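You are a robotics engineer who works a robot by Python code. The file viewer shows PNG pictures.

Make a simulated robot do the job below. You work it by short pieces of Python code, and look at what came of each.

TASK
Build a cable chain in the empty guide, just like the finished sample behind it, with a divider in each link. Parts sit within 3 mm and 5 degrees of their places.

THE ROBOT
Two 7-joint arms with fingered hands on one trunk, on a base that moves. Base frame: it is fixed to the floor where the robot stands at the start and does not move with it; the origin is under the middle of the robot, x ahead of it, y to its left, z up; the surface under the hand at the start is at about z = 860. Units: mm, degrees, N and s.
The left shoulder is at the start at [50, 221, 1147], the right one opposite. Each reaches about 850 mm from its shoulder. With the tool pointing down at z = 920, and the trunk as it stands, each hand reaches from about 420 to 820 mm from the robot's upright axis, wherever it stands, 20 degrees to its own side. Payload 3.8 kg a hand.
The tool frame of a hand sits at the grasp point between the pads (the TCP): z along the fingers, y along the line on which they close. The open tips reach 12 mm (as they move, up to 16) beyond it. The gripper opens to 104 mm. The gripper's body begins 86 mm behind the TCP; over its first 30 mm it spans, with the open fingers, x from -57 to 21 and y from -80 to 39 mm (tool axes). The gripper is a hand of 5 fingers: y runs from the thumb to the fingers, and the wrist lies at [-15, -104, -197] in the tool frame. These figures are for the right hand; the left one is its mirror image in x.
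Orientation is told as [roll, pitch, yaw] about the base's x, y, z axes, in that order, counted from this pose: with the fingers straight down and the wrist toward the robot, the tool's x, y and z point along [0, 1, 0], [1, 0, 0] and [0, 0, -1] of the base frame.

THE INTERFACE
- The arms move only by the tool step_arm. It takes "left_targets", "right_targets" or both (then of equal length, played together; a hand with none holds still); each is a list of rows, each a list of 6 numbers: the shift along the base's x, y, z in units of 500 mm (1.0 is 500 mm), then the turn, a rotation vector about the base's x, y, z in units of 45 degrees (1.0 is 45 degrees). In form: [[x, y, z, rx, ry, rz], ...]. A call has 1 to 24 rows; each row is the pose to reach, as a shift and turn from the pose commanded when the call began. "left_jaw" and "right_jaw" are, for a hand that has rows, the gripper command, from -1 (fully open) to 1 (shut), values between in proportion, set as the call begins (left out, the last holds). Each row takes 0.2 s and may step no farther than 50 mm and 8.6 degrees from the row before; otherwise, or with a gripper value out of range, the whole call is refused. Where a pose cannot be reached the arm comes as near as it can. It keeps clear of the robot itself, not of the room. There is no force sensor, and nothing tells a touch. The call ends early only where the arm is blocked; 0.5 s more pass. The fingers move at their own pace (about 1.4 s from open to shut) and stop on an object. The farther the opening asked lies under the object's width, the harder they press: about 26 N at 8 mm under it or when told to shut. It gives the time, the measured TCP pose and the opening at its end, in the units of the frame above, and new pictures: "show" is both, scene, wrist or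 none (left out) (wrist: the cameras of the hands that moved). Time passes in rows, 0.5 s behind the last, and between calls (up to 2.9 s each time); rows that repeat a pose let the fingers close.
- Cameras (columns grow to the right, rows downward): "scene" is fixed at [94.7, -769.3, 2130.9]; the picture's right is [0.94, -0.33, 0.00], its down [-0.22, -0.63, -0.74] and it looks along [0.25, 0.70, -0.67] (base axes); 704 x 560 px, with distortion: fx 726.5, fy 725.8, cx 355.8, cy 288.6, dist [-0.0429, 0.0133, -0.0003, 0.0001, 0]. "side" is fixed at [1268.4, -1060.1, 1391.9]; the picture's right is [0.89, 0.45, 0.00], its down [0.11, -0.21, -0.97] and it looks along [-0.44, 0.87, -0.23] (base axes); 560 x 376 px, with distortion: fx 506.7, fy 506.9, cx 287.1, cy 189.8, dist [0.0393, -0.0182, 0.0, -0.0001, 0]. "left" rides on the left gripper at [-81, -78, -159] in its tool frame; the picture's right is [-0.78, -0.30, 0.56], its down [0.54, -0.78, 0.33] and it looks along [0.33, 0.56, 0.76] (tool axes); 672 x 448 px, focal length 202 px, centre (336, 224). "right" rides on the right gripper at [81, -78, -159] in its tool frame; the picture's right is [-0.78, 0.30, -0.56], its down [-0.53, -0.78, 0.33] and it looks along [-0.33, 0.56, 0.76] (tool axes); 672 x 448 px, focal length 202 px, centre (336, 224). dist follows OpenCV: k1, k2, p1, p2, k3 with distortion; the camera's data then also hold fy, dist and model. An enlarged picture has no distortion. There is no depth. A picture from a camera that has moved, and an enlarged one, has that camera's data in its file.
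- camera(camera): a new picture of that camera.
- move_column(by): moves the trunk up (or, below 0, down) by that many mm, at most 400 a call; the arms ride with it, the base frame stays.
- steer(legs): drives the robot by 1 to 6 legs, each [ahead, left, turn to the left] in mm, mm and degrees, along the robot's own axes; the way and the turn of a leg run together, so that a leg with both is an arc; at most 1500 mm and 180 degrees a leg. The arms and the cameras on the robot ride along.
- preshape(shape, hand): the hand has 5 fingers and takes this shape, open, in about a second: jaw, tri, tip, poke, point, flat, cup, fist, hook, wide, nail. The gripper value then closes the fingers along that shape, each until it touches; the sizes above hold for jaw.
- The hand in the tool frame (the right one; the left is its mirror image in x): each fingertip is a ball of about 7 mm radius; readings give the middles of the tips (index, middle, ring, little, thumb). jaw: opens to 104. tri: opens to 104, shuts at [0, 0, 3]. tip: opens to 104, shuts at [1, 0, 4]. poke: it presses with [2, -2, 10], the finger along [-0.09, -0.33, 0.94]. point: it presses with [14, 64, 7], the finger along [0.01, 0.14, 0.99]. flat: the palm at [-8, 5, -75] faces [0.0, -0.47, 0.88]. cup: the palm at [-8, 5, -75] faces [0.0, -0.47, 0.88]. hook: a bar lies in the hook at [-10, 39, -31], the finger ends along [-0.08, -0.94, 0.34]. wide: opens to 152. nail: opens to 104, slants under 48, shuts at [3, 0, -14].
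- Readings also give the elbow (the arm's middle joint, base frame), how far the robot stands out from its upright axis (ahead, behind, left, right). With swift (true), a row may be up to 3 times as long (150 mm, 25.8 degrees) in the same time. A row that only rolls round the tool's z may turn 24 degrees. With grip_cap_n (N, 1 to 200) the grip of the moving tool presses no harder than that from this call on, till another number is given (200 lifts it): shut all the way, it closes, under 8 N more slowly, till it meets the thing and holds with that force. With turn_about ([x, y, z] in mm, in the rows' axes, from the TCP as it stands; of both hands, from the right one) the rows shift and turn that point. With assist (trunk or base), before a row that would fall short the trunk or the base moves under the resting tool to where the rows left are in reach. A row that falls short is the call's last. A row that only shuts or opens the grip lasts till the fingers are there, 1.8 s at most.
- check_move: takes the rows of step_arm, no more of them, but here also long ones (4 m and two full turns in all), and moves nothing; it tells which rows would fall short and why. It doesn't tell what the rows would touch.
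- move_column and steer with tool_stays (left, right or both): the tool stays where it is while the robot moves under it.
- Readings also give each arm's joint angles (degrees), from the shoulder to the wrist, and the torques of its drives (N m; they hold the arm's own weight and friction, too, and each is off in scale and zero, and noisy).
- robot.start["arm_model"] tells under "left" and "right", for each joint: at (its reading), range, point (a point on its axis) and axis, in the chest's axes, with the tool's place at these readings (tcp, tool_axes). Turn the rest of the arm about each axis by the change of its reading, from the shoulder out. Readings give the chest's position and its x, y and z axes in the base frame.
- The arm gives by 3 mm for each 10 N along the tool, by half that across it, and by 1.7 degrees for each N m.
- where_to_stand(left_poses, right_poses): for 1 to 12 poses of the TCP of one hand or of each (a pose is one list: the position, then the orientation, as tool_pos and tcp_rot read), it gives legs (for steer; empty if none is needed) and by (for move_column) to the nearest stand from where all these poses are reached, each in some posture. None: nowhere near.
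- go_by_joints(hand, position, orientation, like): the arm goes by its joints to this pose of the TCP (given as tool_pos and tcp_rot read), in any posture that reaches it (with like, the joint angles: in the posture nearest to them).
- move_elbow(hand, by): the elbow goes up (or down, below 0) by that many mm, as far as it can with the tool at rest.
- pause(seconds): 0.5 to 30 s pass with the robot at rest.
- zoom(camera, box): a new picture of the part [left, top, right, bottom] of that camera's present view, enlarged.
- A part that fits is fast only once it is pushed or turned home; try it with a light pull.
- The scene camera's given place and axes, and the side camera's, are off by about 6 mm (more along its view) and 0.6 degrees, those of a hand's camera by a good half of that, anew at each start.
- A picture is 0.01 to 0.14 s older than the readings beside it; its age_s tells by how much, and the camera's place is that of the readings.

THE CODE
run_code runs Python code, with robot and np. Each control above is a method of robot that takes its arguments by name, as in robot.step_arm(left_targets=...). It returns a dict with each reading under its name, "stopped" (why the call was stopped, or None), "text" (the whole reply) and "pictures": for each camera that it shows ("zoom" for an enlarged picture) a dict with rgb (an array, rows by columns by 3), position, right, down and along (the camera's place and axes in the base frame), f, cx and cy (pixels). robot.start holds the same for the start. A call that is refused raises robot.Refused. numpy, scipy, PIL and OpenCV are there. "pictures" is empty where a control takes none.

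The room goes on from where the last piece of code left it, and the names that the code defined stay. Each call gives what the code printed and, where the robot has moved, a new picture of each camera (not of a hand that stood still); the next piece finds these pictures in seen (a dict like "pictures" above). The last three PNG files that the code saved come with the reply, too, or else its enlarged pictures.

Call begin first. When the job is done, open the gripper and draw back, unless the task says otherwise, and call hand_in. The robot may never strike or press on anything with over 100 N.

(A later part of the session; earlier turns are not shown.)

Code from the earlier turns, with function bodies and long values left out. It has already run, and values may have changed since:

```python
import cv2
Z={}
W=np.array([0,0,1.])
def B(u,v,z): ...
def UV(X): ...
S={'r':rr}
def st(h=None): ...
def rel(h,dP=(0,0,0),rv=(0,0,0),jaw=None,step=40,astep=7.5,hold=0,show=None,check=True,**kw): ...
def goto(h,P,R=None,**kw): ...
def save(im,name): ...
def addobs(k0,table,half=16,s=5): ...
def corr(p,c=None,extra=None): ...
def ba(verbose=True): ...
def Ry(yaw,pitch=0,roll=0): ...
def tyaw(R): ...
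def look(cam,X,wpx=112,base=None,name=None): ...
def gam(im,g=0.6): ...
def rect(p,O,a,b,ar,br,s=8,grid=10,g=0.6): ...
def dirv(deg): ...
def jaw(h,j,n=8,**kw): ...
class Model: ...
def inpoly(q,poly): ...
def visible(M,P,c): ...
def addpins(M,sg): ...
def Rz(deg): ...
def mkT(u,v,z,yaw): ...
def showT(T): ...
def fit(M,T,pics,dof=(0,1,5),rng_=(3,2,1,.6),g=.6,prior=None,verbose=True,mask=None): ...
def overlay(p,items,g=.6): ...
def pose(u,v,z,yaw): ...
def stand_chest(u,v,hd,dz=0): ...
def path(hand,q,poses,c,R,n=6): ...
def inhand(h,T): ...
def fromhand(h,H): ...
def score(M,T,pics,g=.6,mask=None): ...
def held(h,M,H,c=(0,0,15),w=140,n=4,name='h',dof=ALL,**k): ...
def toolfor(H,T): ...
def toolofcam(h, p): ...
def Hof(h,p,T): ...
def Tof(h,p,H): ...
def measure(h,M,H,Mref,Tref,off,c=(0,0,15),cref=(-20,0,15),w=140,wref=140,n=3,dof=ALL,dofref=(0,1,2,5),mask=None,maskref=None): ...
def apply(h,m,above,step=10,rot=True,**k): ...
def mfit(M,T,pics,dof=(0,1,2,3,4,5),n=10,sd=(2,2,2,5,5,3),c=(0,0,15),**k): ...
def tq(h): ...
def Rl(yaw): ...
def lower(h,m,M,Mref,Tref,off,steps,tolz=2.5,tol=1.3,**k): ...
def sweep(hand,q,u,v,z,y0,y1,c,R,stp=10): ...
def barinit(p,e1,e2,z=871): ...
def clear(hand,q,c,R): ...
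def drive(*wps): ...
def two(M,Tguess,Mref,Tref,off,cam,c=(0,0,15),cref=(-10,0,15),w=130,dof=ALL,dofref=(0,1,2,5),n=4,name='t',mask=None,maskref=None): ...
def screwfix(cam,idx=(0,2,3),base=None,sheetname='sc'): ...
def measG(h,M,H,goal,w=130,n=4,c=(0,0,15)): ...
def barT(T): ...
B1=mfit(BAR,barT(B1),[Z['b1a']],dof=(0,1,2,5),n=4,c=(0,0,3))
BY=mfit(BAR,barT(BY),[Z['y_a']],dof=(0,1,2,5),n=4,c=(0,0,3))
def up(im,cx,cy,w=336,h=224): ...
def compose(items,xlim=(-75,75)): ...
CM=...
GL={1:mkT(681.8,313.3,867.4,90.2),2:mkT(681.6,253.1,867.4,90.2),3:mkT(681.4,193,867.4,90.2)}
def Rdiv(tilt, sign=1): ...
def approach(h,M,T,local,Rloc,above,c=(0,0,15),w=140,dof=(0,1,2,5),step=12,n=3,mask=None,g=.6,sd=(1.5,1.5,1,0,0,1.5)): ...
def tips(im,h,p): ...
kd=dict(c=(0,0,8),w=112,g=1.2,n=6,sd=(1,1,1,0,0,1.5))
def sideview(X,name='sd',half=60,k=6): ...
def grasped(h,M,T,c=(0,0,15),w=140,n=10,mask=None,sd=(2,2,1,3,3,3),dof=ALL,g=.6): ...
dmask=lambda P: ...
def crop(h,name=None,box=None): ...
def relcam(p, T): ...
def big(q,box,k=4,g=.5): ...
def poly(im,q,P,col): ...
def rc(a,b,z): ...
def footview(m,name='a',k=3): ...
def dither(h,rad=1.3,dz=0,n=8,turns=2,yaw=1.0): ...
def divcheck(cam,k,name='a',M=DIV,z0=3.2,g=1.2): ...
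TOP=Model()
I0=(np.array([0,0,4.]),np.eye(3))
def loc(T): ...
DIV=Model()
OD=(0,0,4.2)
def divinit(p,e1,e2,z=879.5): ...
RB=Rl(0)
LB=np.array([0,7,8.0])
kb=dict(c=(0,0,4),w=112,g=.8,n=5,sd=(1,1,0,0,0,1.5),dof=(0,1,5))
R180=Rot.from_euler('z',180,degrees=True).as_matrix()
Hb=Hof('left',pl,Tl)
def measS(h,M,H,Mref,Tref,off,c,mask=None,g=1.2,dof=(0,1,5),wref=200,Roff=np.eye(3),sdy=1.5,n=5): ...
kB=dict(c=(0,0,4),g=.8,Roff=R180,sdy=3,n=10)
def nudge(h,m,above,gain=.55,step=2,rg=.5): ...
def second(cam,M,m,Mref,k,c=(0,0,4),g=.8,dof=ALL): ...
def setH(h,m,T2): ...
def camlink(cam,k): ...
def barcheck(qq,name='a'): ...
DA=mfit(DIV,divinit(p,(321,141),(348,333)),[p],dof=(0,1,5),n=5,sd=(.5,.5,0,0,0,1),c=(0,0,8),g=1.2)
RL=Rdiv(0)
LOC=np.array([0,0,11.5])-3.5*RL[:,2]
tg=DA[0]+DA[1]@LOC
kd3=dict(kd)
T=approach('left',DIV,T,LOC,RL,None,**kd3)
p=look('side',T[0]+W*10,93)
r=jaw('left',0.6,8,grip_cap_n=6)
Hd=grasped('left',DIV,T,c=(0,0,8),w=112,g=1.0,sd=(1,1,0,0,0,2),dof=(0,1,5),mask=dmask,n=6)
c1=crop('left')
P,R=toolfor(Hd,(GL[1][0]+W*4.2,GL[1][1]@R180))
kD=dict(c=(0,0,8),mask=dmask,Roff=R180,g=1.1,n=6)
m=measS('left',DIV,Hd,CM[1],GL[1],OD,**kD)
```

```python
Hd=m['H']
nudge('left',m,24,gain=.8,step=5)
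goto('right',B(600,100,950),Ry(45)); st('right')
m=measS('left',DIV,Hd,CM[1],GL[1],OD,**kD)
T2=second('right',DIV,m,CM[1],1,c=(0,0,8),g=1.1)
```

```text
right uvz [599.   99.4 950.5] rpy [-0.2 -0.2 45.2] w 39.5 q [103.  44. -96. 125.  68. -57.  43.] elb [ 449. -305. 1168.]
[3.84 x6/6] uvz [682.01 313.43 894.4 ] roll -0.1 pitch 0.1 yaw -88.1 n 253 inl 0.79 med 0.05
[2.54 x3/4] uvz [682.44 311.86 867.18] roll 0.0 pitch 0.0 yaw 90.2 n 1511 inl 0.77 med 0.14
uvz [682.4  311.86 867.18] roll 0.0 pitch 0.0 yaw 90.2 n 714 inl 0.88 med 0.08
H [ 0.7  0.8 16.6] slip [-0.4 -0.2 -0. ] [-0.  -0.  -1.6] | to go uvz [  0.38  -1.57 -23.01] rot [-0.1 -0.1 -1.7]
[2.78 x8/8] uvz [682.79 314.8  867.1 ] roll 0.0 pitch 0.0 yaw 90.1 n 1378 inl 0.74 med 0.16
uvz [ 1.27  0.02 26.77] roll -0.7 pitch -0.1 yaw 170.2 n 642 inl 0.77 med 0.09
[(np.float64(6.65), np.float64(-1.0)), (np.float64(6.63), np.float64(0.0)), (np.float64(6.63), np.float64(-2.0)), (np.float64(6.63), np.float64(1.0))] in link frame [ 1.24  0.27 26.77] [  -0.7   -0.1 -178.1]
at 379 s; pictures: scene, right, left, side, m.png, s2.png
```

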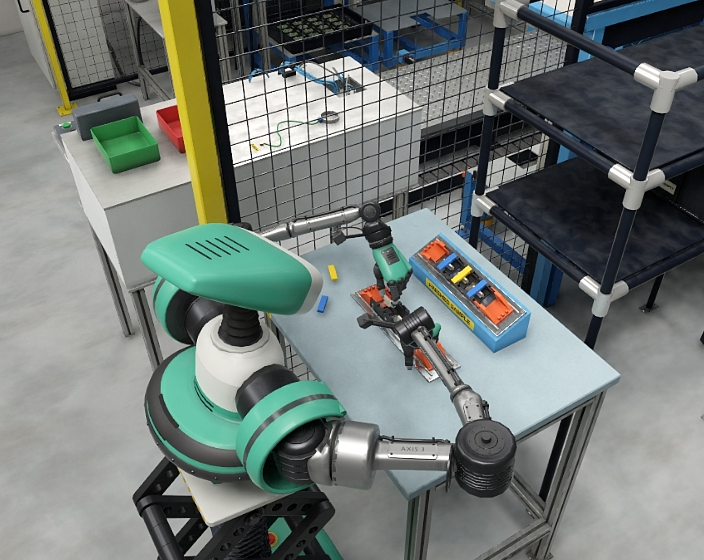

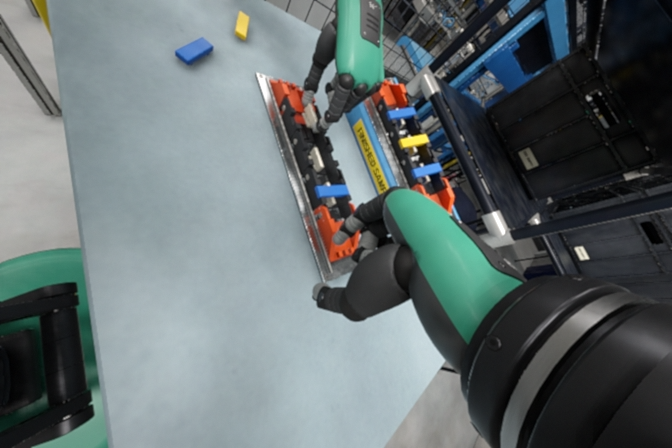

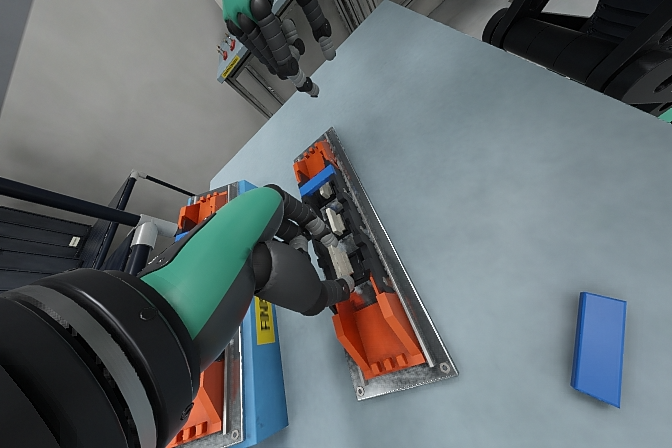

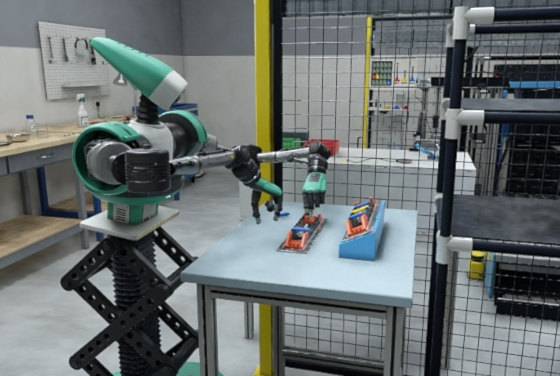

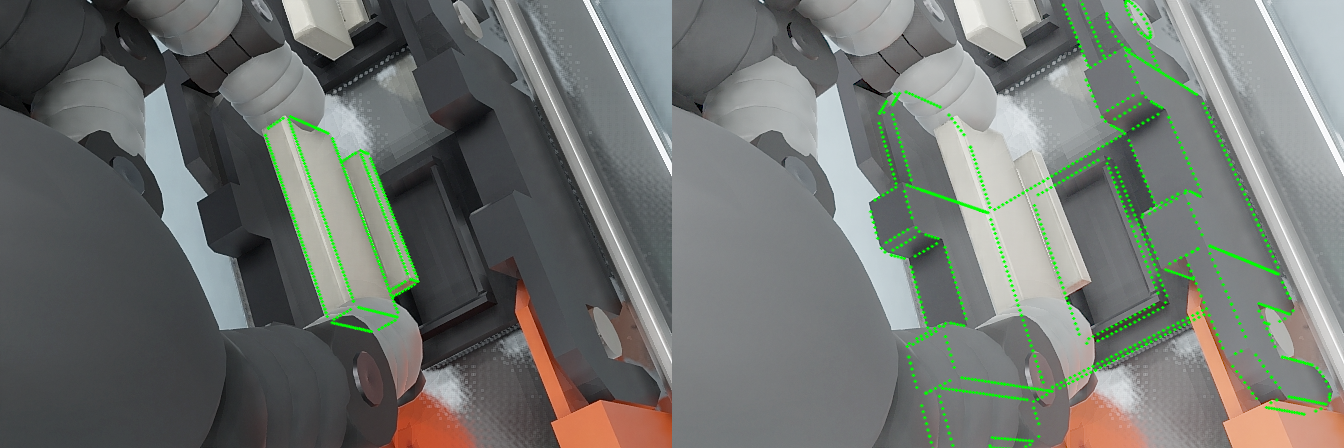

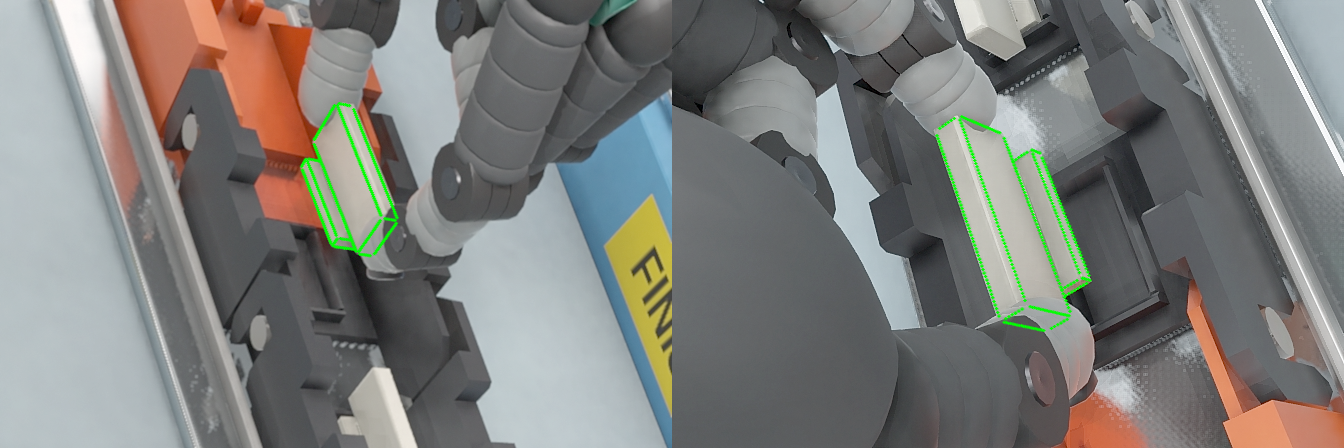

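```python
import inspect
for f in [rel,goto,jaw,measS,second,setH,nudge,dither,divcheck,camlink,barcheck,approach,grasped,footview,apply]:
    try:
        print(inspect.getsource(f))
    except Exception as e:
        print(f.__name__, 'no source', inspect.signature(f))
st('left'); st('right')
print(type(m), m.keys() if hasattr(m,'keys') else m)
print(T2)
```

```text
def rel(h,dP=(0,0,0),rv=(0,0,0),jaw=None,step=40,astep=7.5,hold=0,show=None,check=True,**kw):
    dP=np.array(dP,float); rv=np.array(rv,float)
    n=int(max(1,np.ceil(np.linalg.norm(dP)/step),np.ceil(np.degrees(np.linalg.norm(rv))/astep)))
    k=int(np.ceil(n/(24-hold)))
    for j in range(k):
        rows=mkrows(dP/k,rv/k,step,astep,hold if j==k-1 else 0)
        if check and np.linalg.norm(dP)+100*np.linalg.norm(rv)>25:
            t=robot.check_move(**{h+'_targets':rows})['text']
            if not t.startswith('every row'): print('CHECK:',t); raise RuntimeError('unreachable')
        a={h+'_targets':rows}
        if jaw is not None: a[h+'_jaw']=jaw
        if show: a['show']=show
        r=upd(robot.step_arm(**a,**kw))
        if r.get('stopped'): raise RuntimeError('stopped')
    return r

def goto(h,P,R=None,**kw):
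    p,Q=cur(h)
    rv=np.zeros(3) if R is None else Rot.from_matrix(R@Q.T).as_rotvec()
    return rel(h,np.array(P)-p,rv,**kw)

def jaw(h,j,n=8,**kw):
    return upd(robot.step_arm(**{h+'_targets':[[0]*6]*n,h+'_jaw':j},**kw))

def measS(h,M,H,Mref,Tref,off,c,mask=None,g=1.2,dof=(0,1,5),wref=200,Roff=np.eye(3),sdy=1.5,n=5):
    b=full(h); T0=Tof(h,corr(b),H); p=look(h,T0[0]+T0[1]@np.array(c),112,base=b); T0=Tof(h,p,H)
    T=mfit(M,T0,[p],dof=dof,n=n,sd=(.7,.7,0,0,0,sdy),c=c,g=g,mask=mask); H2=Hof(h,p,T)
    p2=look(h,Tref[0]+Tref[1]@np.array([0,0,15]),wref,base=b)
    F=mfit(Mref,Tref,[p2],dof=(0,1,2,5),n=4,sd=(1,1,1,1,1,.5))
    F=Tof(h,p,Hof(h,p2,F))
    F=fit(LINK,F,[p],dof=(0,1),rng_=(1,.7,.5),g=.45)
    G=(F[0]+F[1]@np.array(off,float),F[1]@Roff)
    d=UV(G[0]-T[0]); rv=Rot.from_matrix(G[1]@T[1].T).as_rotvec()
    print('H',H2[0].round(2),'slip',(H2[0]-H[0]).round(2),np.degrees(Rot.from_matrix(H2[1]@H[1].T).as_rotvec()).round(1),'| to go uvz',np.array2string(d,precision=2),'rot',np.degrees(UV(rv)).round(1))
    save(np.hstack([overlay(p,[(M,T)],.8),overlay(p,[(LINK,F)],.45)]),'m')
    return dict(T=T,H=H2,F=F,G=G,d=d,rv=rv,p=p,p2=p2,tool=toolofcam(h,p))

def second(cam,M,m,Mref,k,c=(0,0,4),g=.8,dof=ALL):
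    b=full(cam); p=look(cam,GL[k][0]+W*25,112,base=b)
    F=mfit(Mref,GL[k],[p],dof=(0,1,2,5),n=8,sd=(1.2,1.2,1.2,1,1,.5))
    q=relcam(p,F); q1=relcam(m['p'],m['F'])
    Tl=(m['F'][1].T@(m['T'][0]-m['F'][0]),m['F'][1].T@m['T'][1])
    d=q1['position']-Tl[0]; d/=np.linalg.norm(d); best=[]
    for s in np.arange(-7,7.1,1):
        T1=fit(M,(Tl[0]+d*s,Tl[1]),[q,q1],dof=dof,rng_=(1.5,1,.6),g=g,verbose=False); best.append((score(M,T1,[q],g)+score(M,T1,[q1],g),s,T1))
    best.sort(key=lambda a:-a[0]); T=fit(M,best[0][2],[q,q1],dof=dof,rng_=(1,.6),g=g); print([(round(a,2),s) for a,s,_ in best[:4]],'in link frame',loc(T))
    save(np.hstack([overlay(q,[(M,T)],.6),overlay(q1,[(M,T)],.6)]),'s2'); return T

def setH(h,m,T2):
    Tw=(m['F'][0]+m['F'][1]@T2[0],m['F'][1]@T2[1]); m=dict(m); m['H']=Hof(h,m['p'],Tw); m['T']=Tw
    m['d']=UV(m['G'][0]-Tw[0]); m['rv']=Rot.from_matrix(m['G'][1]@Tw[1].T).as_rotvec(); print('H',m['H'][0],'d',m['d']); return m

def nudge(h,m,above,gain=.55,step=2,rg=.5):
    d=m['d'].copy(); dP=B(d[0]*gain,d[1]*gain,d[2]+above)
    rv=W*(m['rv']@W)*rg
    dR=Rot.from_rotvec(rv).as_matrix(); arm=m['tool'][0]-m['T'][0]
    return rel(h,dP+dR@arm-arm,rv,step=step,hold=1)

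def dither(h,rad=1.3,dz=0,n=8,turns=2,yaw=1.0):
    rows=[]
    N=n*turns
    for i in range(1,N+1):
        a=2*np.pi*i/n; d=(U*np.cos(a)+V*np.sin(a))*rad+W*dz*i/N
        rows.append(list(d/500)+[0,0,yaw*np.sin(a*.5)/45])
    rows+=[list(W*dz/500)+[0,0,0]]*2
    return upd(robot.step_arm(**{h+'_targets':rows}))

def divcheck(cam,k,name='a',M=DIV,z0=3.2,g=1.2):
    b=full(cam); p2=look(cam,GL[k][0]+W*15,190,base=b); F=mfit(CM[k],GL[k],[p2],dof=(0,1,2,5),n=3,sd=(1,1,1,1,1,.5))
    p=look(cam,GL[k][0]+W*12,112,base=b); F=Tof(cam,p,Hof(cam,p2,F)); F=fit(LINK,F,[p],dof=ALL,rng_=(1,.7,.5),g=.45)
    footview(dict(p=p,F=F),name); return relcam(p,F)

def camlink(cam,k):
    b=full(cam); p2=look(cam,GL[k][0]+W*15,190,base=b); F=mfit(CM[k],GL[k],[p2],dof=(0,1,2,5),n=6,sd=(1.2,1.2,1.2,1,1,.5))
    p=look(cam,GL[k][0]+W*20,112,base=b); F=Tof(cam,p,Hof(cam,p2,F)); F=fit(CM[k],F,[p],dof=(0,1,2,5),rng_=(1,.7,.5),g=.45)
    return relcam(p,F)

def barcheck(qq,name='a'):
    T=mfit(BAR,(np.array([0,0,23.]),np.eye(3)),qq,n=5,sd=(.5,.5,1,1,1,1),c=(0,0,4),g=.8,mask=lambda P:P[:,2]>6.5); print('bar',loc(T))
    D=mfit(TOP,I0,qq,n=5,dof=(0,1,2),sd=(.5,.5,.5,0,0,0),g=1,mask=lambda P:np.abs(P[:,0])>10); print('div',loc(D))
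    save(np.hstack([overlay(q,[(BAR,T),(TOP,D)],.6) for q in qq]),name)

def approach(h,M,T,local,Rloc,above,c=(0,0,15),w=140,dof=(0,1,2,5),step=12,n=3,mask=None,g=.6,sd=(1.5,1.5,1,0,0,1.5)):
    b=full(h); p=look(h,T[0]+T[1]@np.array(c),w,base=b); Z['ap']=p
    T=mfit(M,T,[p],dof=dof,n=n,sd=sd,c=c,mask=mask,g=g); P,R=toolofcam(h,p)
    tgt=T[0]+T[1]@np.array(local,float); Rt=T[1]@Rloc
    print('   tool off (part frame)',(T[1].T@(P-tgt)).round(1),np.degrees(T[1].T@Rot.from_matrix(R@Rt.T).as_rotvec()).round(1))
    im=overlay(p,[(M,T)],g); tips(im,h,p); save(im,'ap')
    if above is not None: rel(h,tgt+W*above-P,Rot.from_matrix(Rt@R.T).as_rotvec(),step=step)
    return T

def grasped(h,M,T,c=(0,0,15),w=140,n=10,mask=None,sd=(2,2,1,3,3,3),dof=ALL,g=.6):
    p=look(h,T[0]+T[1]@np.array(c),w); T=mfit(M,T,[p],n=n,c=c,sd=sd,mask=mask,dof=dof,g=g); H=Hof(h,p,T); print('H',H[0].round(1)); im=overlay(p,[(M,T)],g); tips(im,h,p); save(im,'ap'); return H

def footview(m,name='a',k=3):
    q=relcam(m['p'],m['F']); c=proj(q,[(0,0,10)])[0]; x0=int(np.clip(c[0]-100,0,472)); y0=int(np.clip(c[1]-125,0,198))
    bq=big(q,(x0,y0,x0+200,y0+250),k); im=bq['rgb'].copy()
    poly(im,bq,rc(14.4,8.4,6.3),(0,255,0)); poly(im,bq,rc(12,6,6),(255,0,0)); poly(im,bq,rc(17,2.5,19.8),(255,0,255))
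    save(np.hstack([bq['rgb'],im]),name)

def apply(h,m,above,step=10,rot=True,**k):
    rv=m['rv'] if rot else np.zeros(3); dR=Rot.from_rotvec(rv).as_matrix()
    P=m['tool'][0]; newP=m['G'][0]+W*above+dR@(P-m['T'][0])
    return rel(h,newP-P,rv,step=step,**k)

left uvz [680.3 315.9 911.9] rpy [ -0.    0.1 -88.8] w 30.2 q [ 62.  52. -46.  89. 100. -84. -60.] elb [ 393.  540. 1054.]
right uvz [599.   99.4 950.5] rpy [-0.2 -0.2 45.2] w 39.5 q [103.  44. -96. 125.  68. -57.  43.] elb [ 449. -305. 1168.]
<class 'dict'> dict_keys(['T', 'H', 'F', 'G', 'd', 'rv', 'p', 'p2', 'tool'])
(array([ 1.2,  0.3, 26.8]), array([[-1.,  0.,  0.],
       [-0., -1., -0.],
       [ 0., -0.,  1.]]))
at 379 s; pictures: none, as the robot has not moved
```

```python
m=setH('left',m,T2); Hd=m['H']
nudge('left',m,10,gain=.7,step=5)
m=measS('left',DIV,Hd,CM[1],GL[1],OD,**kD)
T2=second('right',DIV,m,CM[1],1)
```

```text
H [ 0.8  1.2 17. ] d [  0.3  -1.2 -22.6]
[3.76 x6/6] uvz [682.84 310.56 881.57] roll -0.7 pitch -0.1 yaw -89.1 n 253 inl 0.84 med 0.04
[2.45 x2/4] uvz [683.42 311.2  867.56] roll 0.0 pitch 0.0 yaw 90.3 n 1413 inl 0.73 med 0.14
uvz [683.38 311.27 867.56] roll 0.0 pitch 0.0 yaw 90.3 n 639 inl 0.85 med 0.09
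H [ 0.8  1.  17. ] slip [ 0.  -0.2 -0. ] [ 0.  -0.   0.2] | to go uvz [ 0.54  0.71 -9.81] rot [ 0.1 -0.7 -0.7]
[2.69 x7/8] uvz [682.34 314.34 868.51] roll 0.0 pitch 0.0 yaw 90.2 n 1324 inl 0.80 med 0.11
uvz [-0.33  1.16 14.35] roll -4.2 pitch -1.6 yaw 168.0 n 636 inl 0.85 med 0.13
[(np.float64(6.37), np.float64(2.0)), (np.float64(6.35), np.float64(3.0)), (np.float64(6.24), np.float64(1.0)), (np.float64(6.22), np.float64(-2.0))] in link frame [-0.56  1.07 14.35] [ -4.2  -1.6 179.7]
at 380 s; pictures: scene, left, side, m.png, s2.png
```

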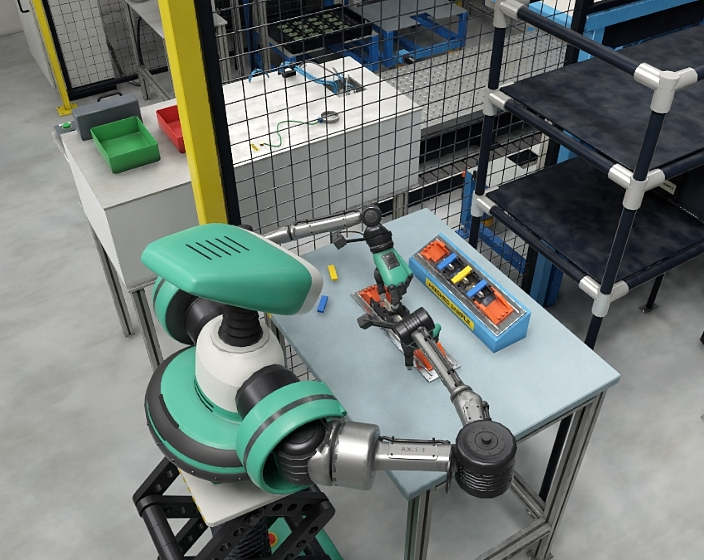

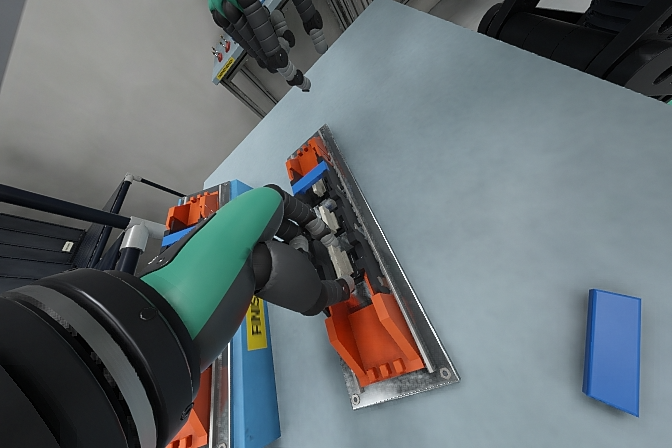

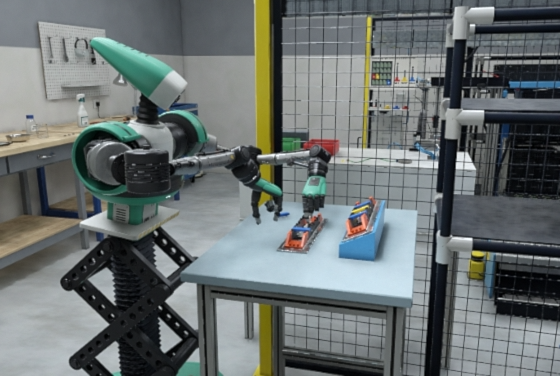

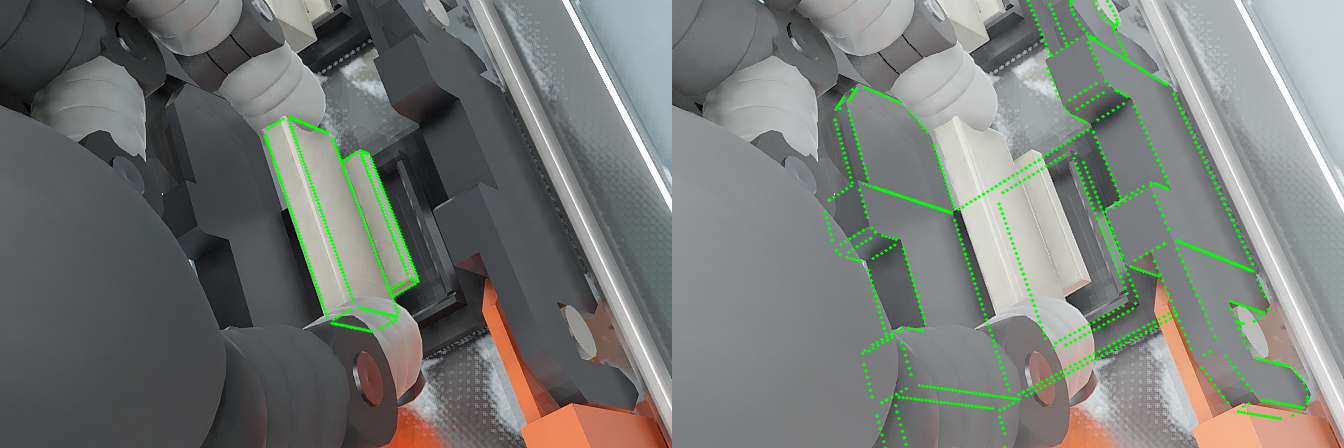

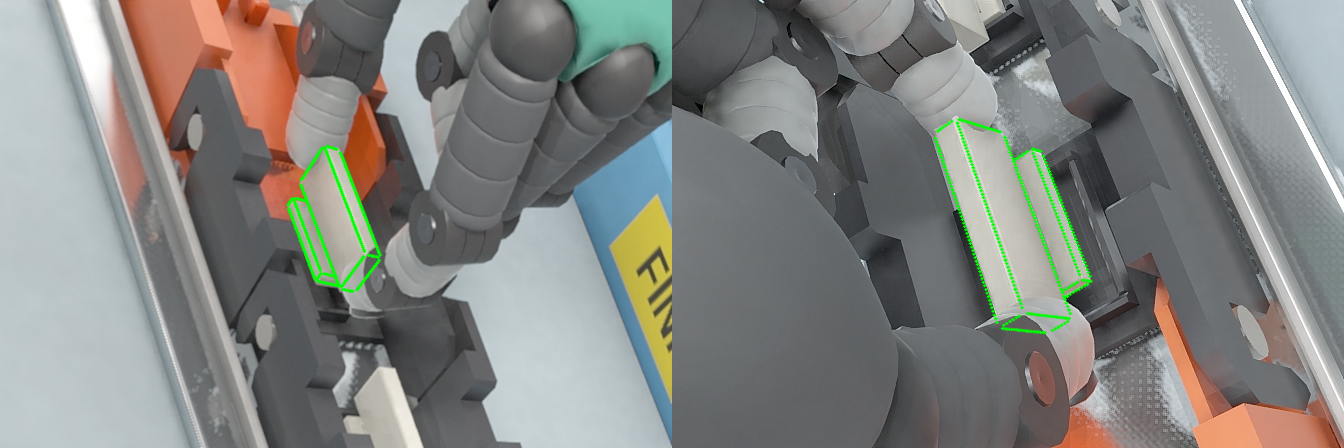

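```python
m=setH('left',m,T2); Hd=m['H']
nudge('left',m,5,gain=.6,step=2)
m=measS('left',DIV,Hd,CM[1],GL[1],OD,**kD)
T2=second('right',DIV,m,CM[1],1)
```

```text
H [ 0.3  0.8 16.7] d [  1.1   0.6 -10.1]
[3.63 x6/6] uvz [682.88 311.87 876.26] roll -4.2 pitch -1.5 yaw -92.3 n 254 inl 0.84 med 0.08
[2.29 x2/4] uvz [682.2  311.86 867.1 ] roll 0.0 pitch 0.0 yaw 90.2 n 1368 inl 0.76 med 0.13
uvz [682.16 311.93 867.1 ] roll 0.0 pitch 0.0 yaw 90.2 n 624 inl 0.87 med 0.09
H [ 1.2  1.  16.7] slip [ 0.9  0.1 -0. ] [0.  0.  2.3] | to go uvz [-0.73  0.06 -4.96] rot [ 1.4 -4.2  2.6]
[2.62 x7/8] uvz [682.31 314.24 868.51] roll 0.0 pitch 0.0 yaw 90.1 n 1305 inl 0.80 med 0.10
uvz [-0.18 -0.81  8.98] roll -3.9 pitch 0.3 yaw 167.0 n 619 inl 0.82 med 0.10
[(np.float64(6.3), np.float64(0.0)), (np.float64(6.27), np.float64(-1.0)), (np.float64(6.23), np.float64(-2.0)), (np.float64(6.19), np.float64(1.0))] in link frame [-0.01 -0.83  8.98] [ -3.9   0.3 178.7]
at 380 s; pictures: scene, left, side, m.png, s2.png
```

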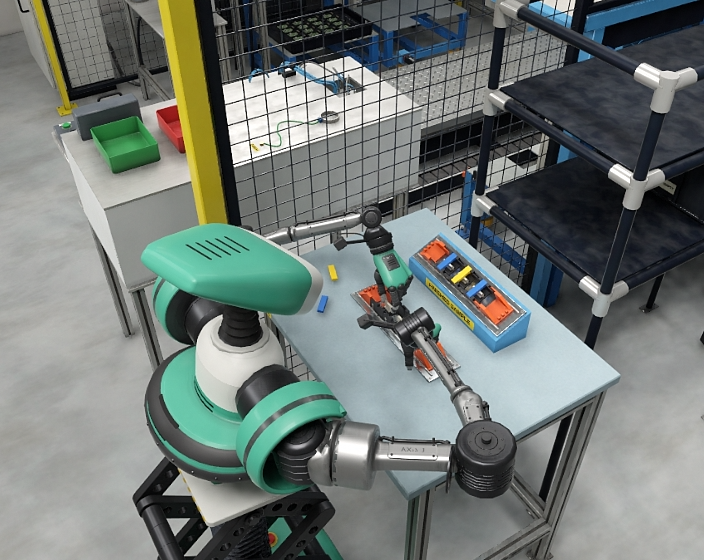

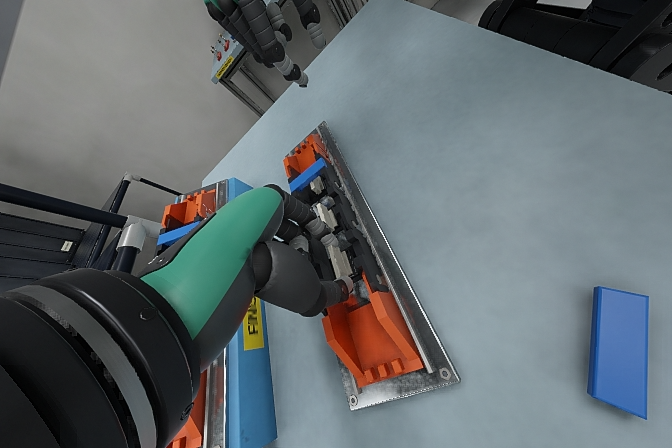

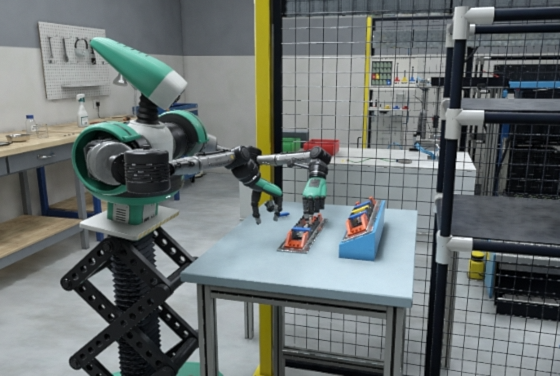

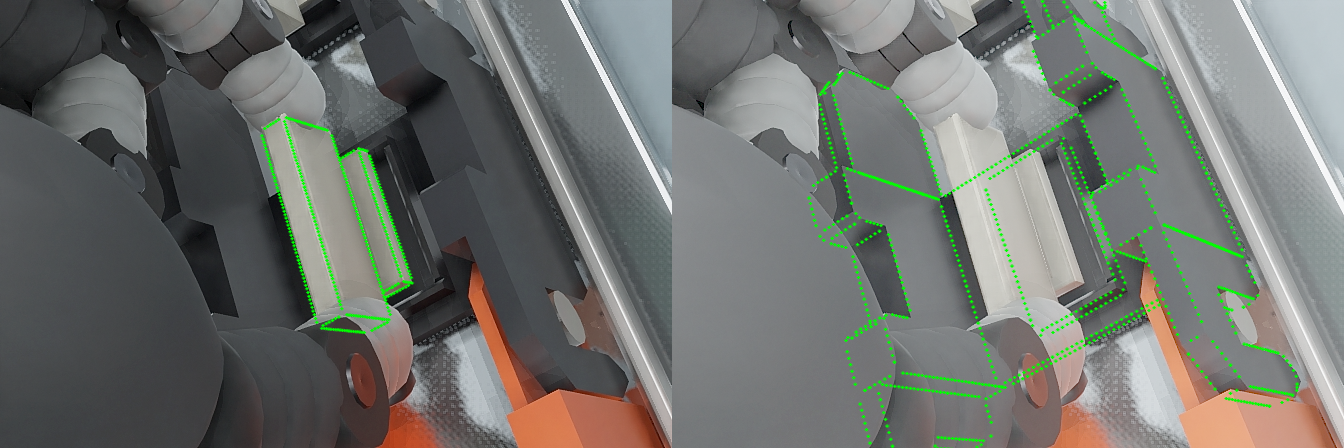

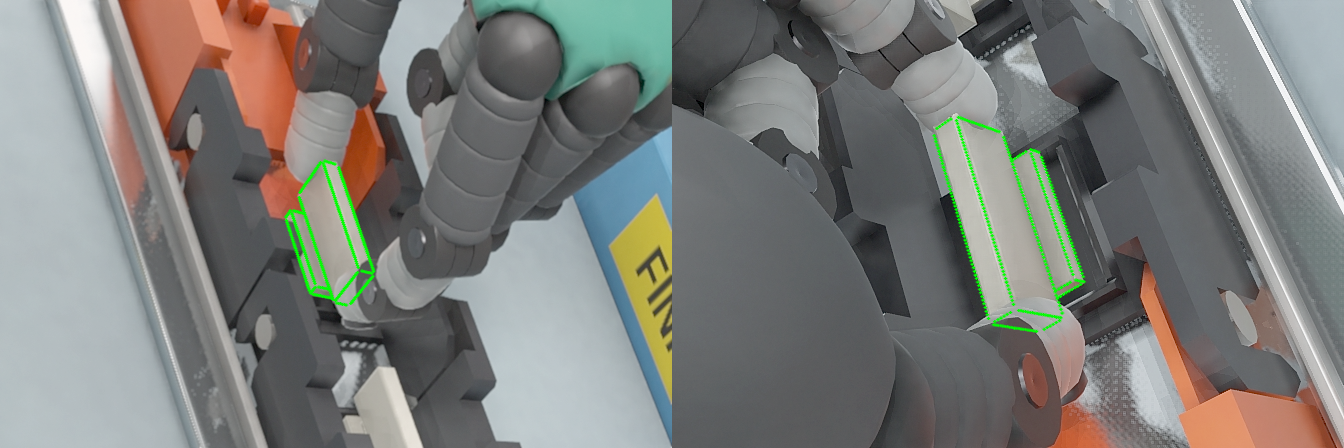

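```python
m=setH('left',m,T2); Hd=m['H']
rel('left',B(-0.4,0,-2),step=2,hold=1)
dither('left',0.9,-3.5)
m=measS('left',DIV,Hd,CM[1],GL[1],OD,**kD)
T2=second('right',DIV,m,CM[1],1)
st('left')
```

```text
H [ 1.3  0.9 16.9] d [-0.8  0.  -4.8]
[3.32 x6/6] uvz [682.55 311.24 871.36] roll -4.0 pitch 0.1 yaw -89.6 n 254 inl 0.74 med 0.12
[2.26 x2/4] uvz [682.31 310.7  867.2 ] roll 0.0 pitch 0.0 yaw 90.2 n 1315 inl 0.75 med 0.13
uvz [682.44 310.75 867.2 ] roll 0.0 pitch 0.0 yaw 90.2 n 582 inl 0.87 med 0.11
H [ 0.3  1.1 16.9] slip [-1.   0.2  0. ] [-0.   0.  -1.8] | to go uvz [-0.11 -0.49  0.04] rot [-0.1 -4.  -0.2]
[2.62 x6/8] uvz [682.44 314.24 868.5 ] roll 0.0 pitch 0.0 yaw 90.1 n 1283 inl 0.77 med 0.13
uvz [0.72 0.14 4.76] roll -6.4 pitch 0.2 yaw 167.7 n 586 inl 0.77 med 0.13
[(np.float64(5.74), np.float64(0.0)), (np.float64(5.72), np.float64(-1.0)), (np.float64(5.68), np.float64(1.0)), (np.float64(5.63), np.float64(2.0))] in link frame [0.68 0.29 4.76] [ -6.4   0.2 179.3]
left uvz [682.1 314.1 888.3] rpy [ -0.2   0.  -89.9] w 31.6 q [ 60.  51. -47.  87.  99. -83. -63.] elb [ 391.  531. 1040.]
at 385 s; pictures: scene, left, side, m.png, s2.png
```

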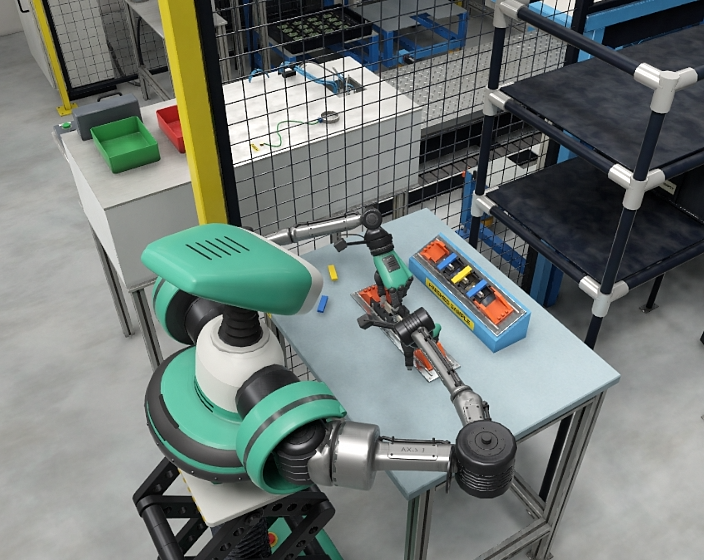

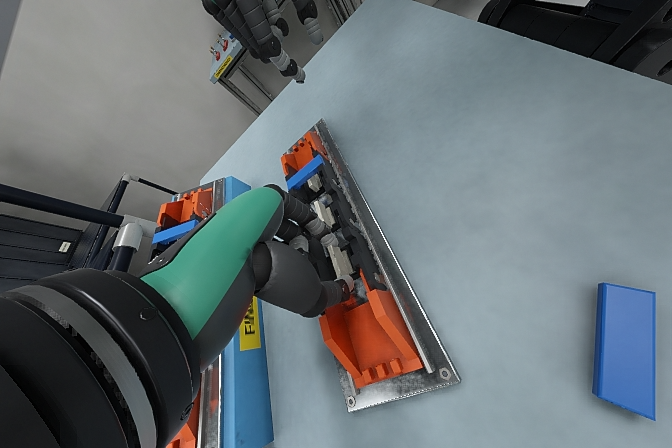

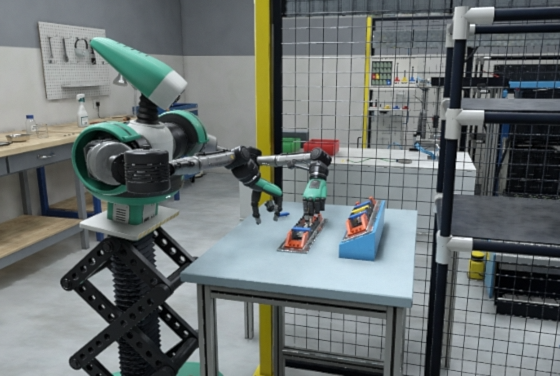

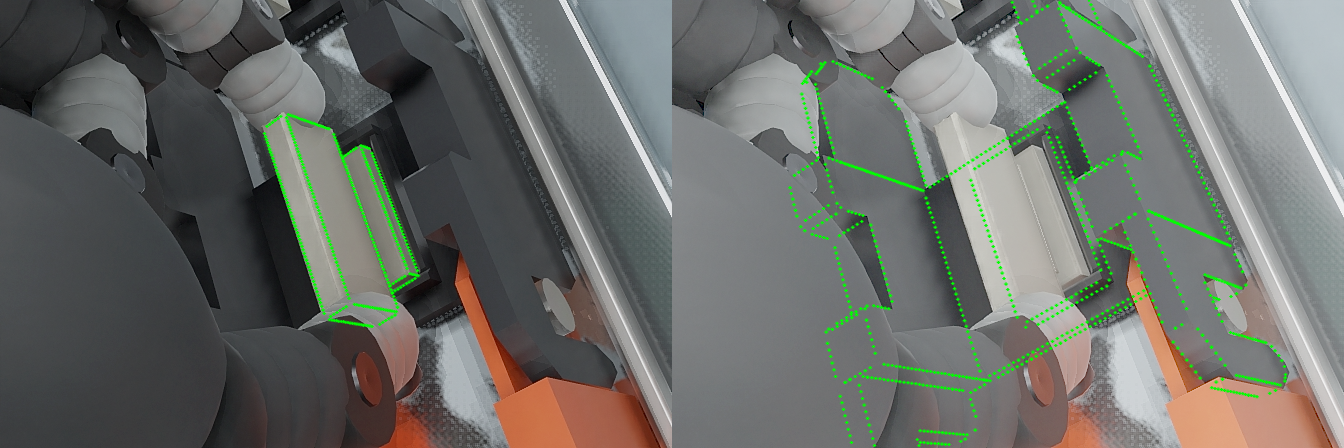

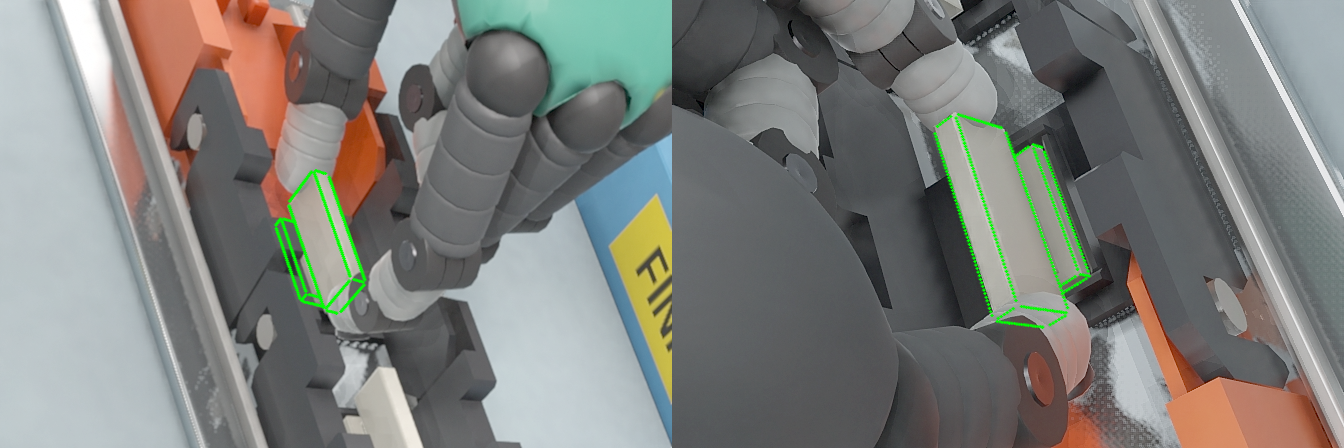

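```python
dither('left',0.7,-1.2,turns=1)
m=measS('left',DIV,Hd,CM[1],GL[1],OD,**kD)
T2=second('right',DIV,m,CM[1],1)
```

```text
[3.37 x6/6] uvz [682.69 310.96 870.87] roll -4.1 pitch 0.3 yaw -89.5 n 254 inl 0.74 med 0.11
[2.28 x3/4] uvz [682.37 311.49 867.47] roll 0.0 pitch 0.0 yaw 90.2 n 1314 inl 0.78 med 0.13
uvz [682.53 311.39 867.47] roll 0.0 pitch -0.0 yaw 90.2 n 549 inl 0.89 med 0.10
H [ 0.6  1.  16.9] slip [-0.8  0.   0. ] [-0.  -0.  -1.5] | to go uvz [-0.15  0.42  0.8 ] rot [-0.3 -4.1 -0.2]
[2.59 x7/8] uvz [682.55 314.3  868.44] roll 0.0 pitch 0.0 yaw 90.1 n 1292 inl 0.73 med 0.16
uvz [0.14 0.41 4.67] roll -4.4 pitch 1.4 yaw 168.8 n 578 inl 0.74 med 0.15
[(np.float64(5.88), np.float64(0.0)), (np.float64(5.87), np.float64(-1.0)), (np.float64(5.78), np.float64(3.0)), (np.float64(5.77), np.float64(1.0))] in link frame [0.06 0.43 4.67] [  -4.4    1.4 -179.5]
at 387 s; pictures: scene, side, m.png, s2.png
```

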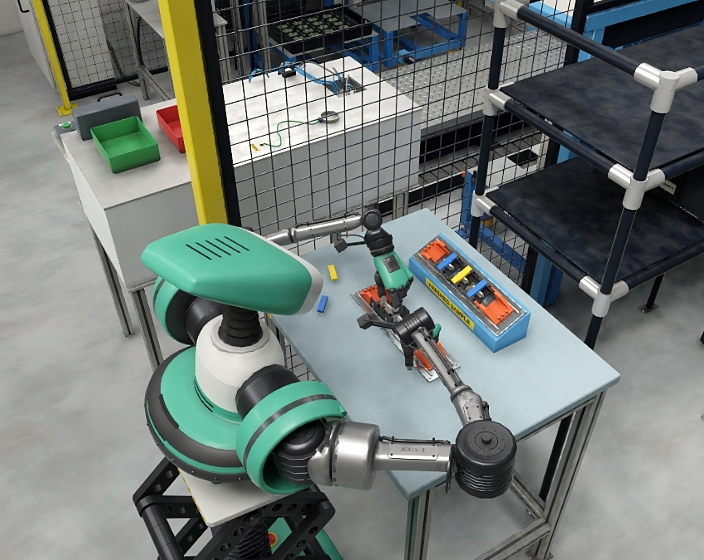

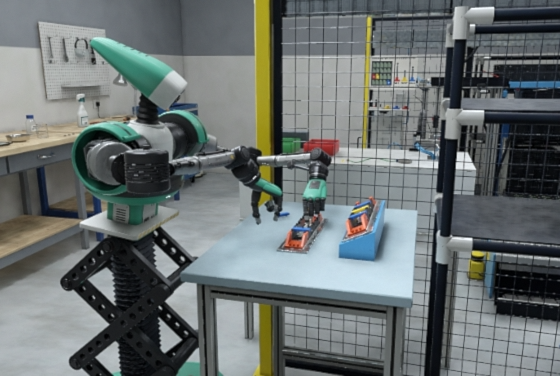

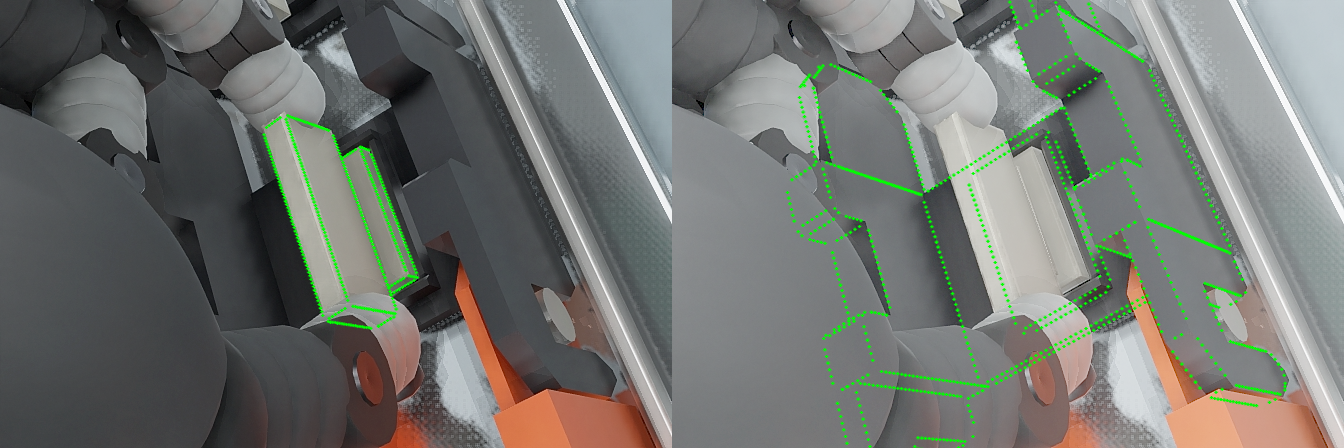

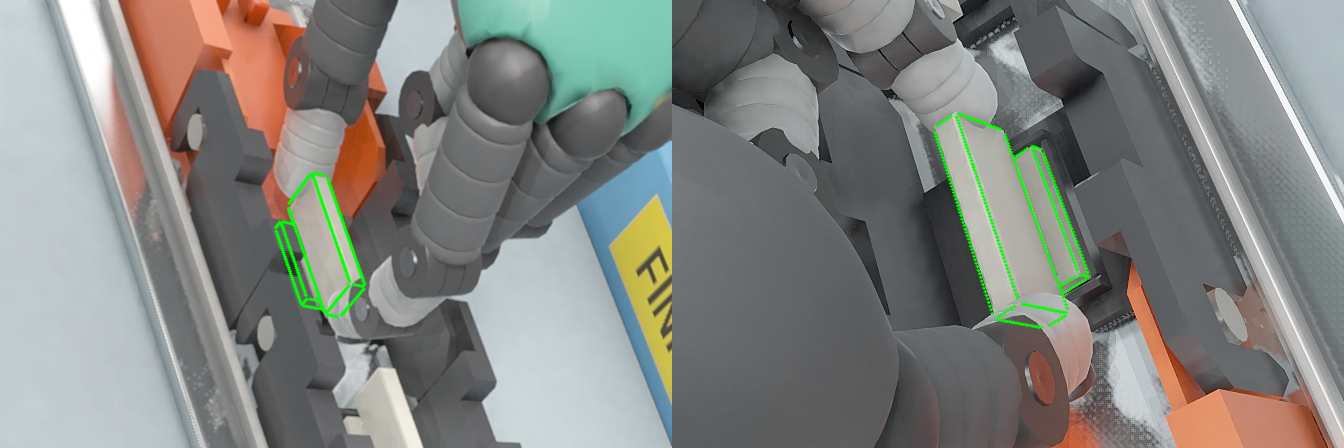

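```python
rel('left',W*1.0,step=2)
jaw('left',0.22,5)
rel('left',W*45,step=8)
qq=[camlink('left',1),camlink('right',1)]
D=mfit(TOP,I0,qq,n=6,sd=(.5,.5,.5,1,1,1),g=1); print('div top',loc(D))
D2=mfit(DIV,(np.array([0,0,4.2]),np.eye(3)),qq,n=6,sd=(.5,.5,.5,1,1,1),g=1,c=(0,0,8)); print('div',loc(D2))
save(np.hstack([overlay(q,[(TOP,D)],.6) for q in qq]),'a')
save(np.hstack([q['rgb'] for q in qq]),'b')
```

```text
[2.74 x6/6] uvz [681.74 311.71 867.31] roll 0.0 pitch 0.0 yaw 90.3 n 1633 inl 0.72 med 0.13
uvz [681.82 311.73 867.47] roll 0.0 pitch 0.0 yaw 90.2 n 1124 inl 0.82 med 0.11
[3.09 x4/6] uvz [682.83 314.37 868.3 ] roll 0.0 pitch 0.0 yaw 90.1 n 1452 inl 0.63 med 0.15
uvz [682.81 314.4  868.38] roll 0.0 pitch 0.0 yaw 90.2 n 1376 inl 0.71 med 0.15
[3.72 x6/6] uvz [0.22 0.54 4.57] roll 1.0 pitch -0.1 yaw -11.3 n 553 inl 0.82 med 0.11
div top [0.11 0.57 4.57] [ 1.  -0.1  0.4]
[3.34 x6/6] uvz [0.32 0.57 4.57] roll 1.2 pitch -0.3 yaw -11.1 n 596 inl 0.76 med 0.16
div [0.2  0.62 4.57] [ 1.2 -0.3  0.5]
at 391 s; pictures: scene, left, side, a.png, b.png
```

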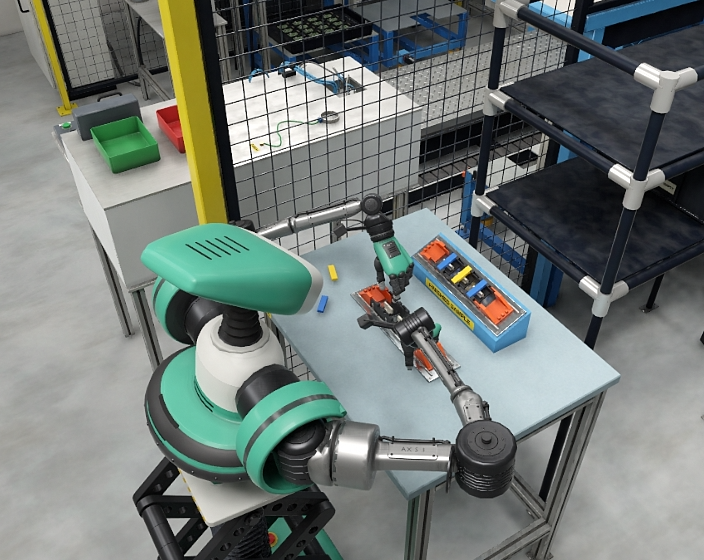

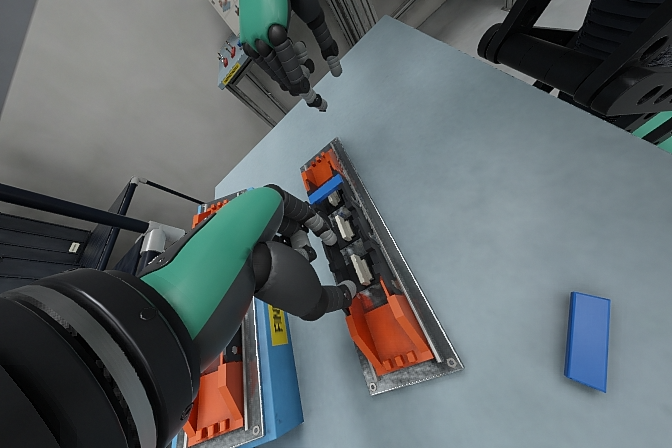

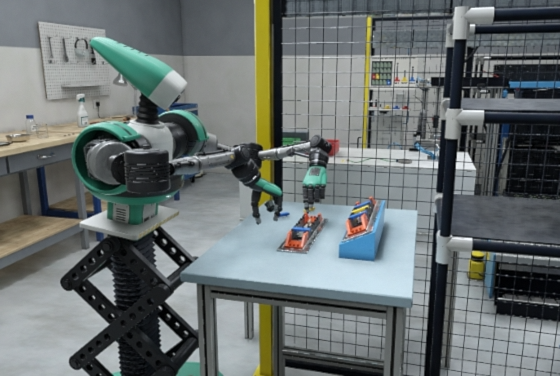

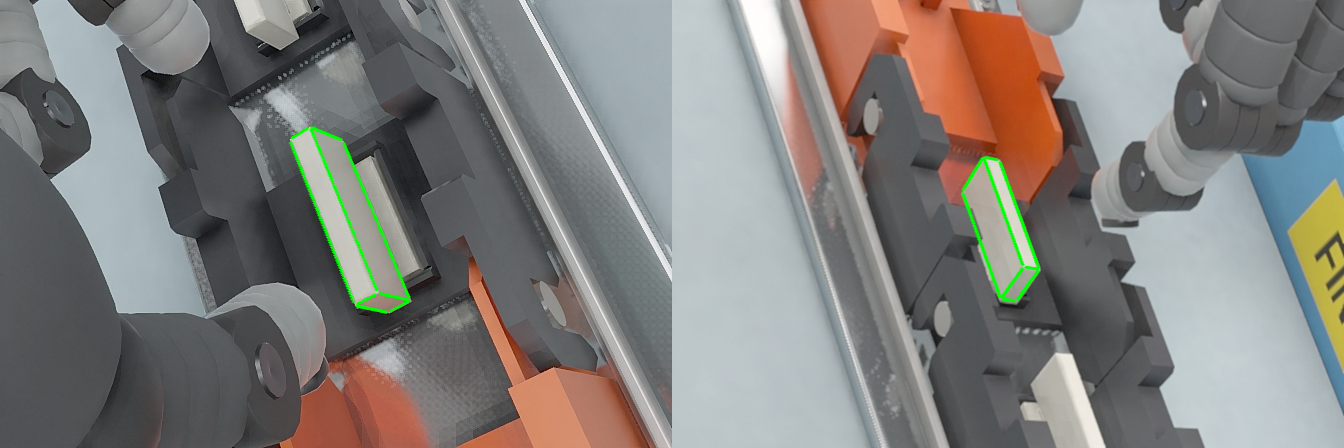

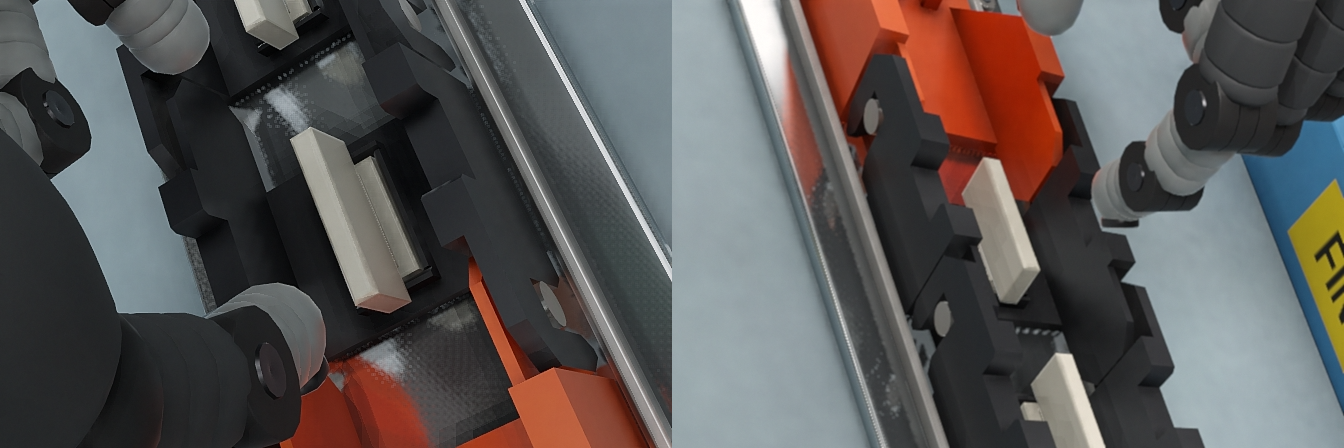

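```python
print(kb,kB,LB,RB); print(UV(BY[0]),UV(B1[0]))
st('left')
print(Hb)
```

```text
{'c': (0, 0, 4), 'w': 112, 'g': 0.8, 'n': 5, 'sd': (1, 1, 0, 0, 0, 1.5), 'dof': (0, 1, 5)} {'c': (0, 0, 4), 'g': 0.8, 'Roff': array([[-1., -0.,  0.],
       [ 0., -1.,  0.],
       [ 0.,  0.,  1.]]), 'sdy': 3, 'n': 10} [0. 7. 8.] [[ 0.  1.  0.]
 [ 1.  0.  0.]
 [ 0.  0. -1.]]
[638.  515.5 865.5] [555.8 424.1 863.5]
left uvz [680.7 313.  932.1] rpy [ -0.2   0.2 -89.7] w 41.1 q [ 64.  52. -46.  89. 101. -87. -60.] elb [ 395.  536. 1059.]
(array([-8.3,  1.2,  8.9]), array([[ 0.,  1., -0.],
       [ 1., -0.,  0.],
       [ 0., -0., -1.]]))
at 391 s; pictures: none, as the robot has not moved
```

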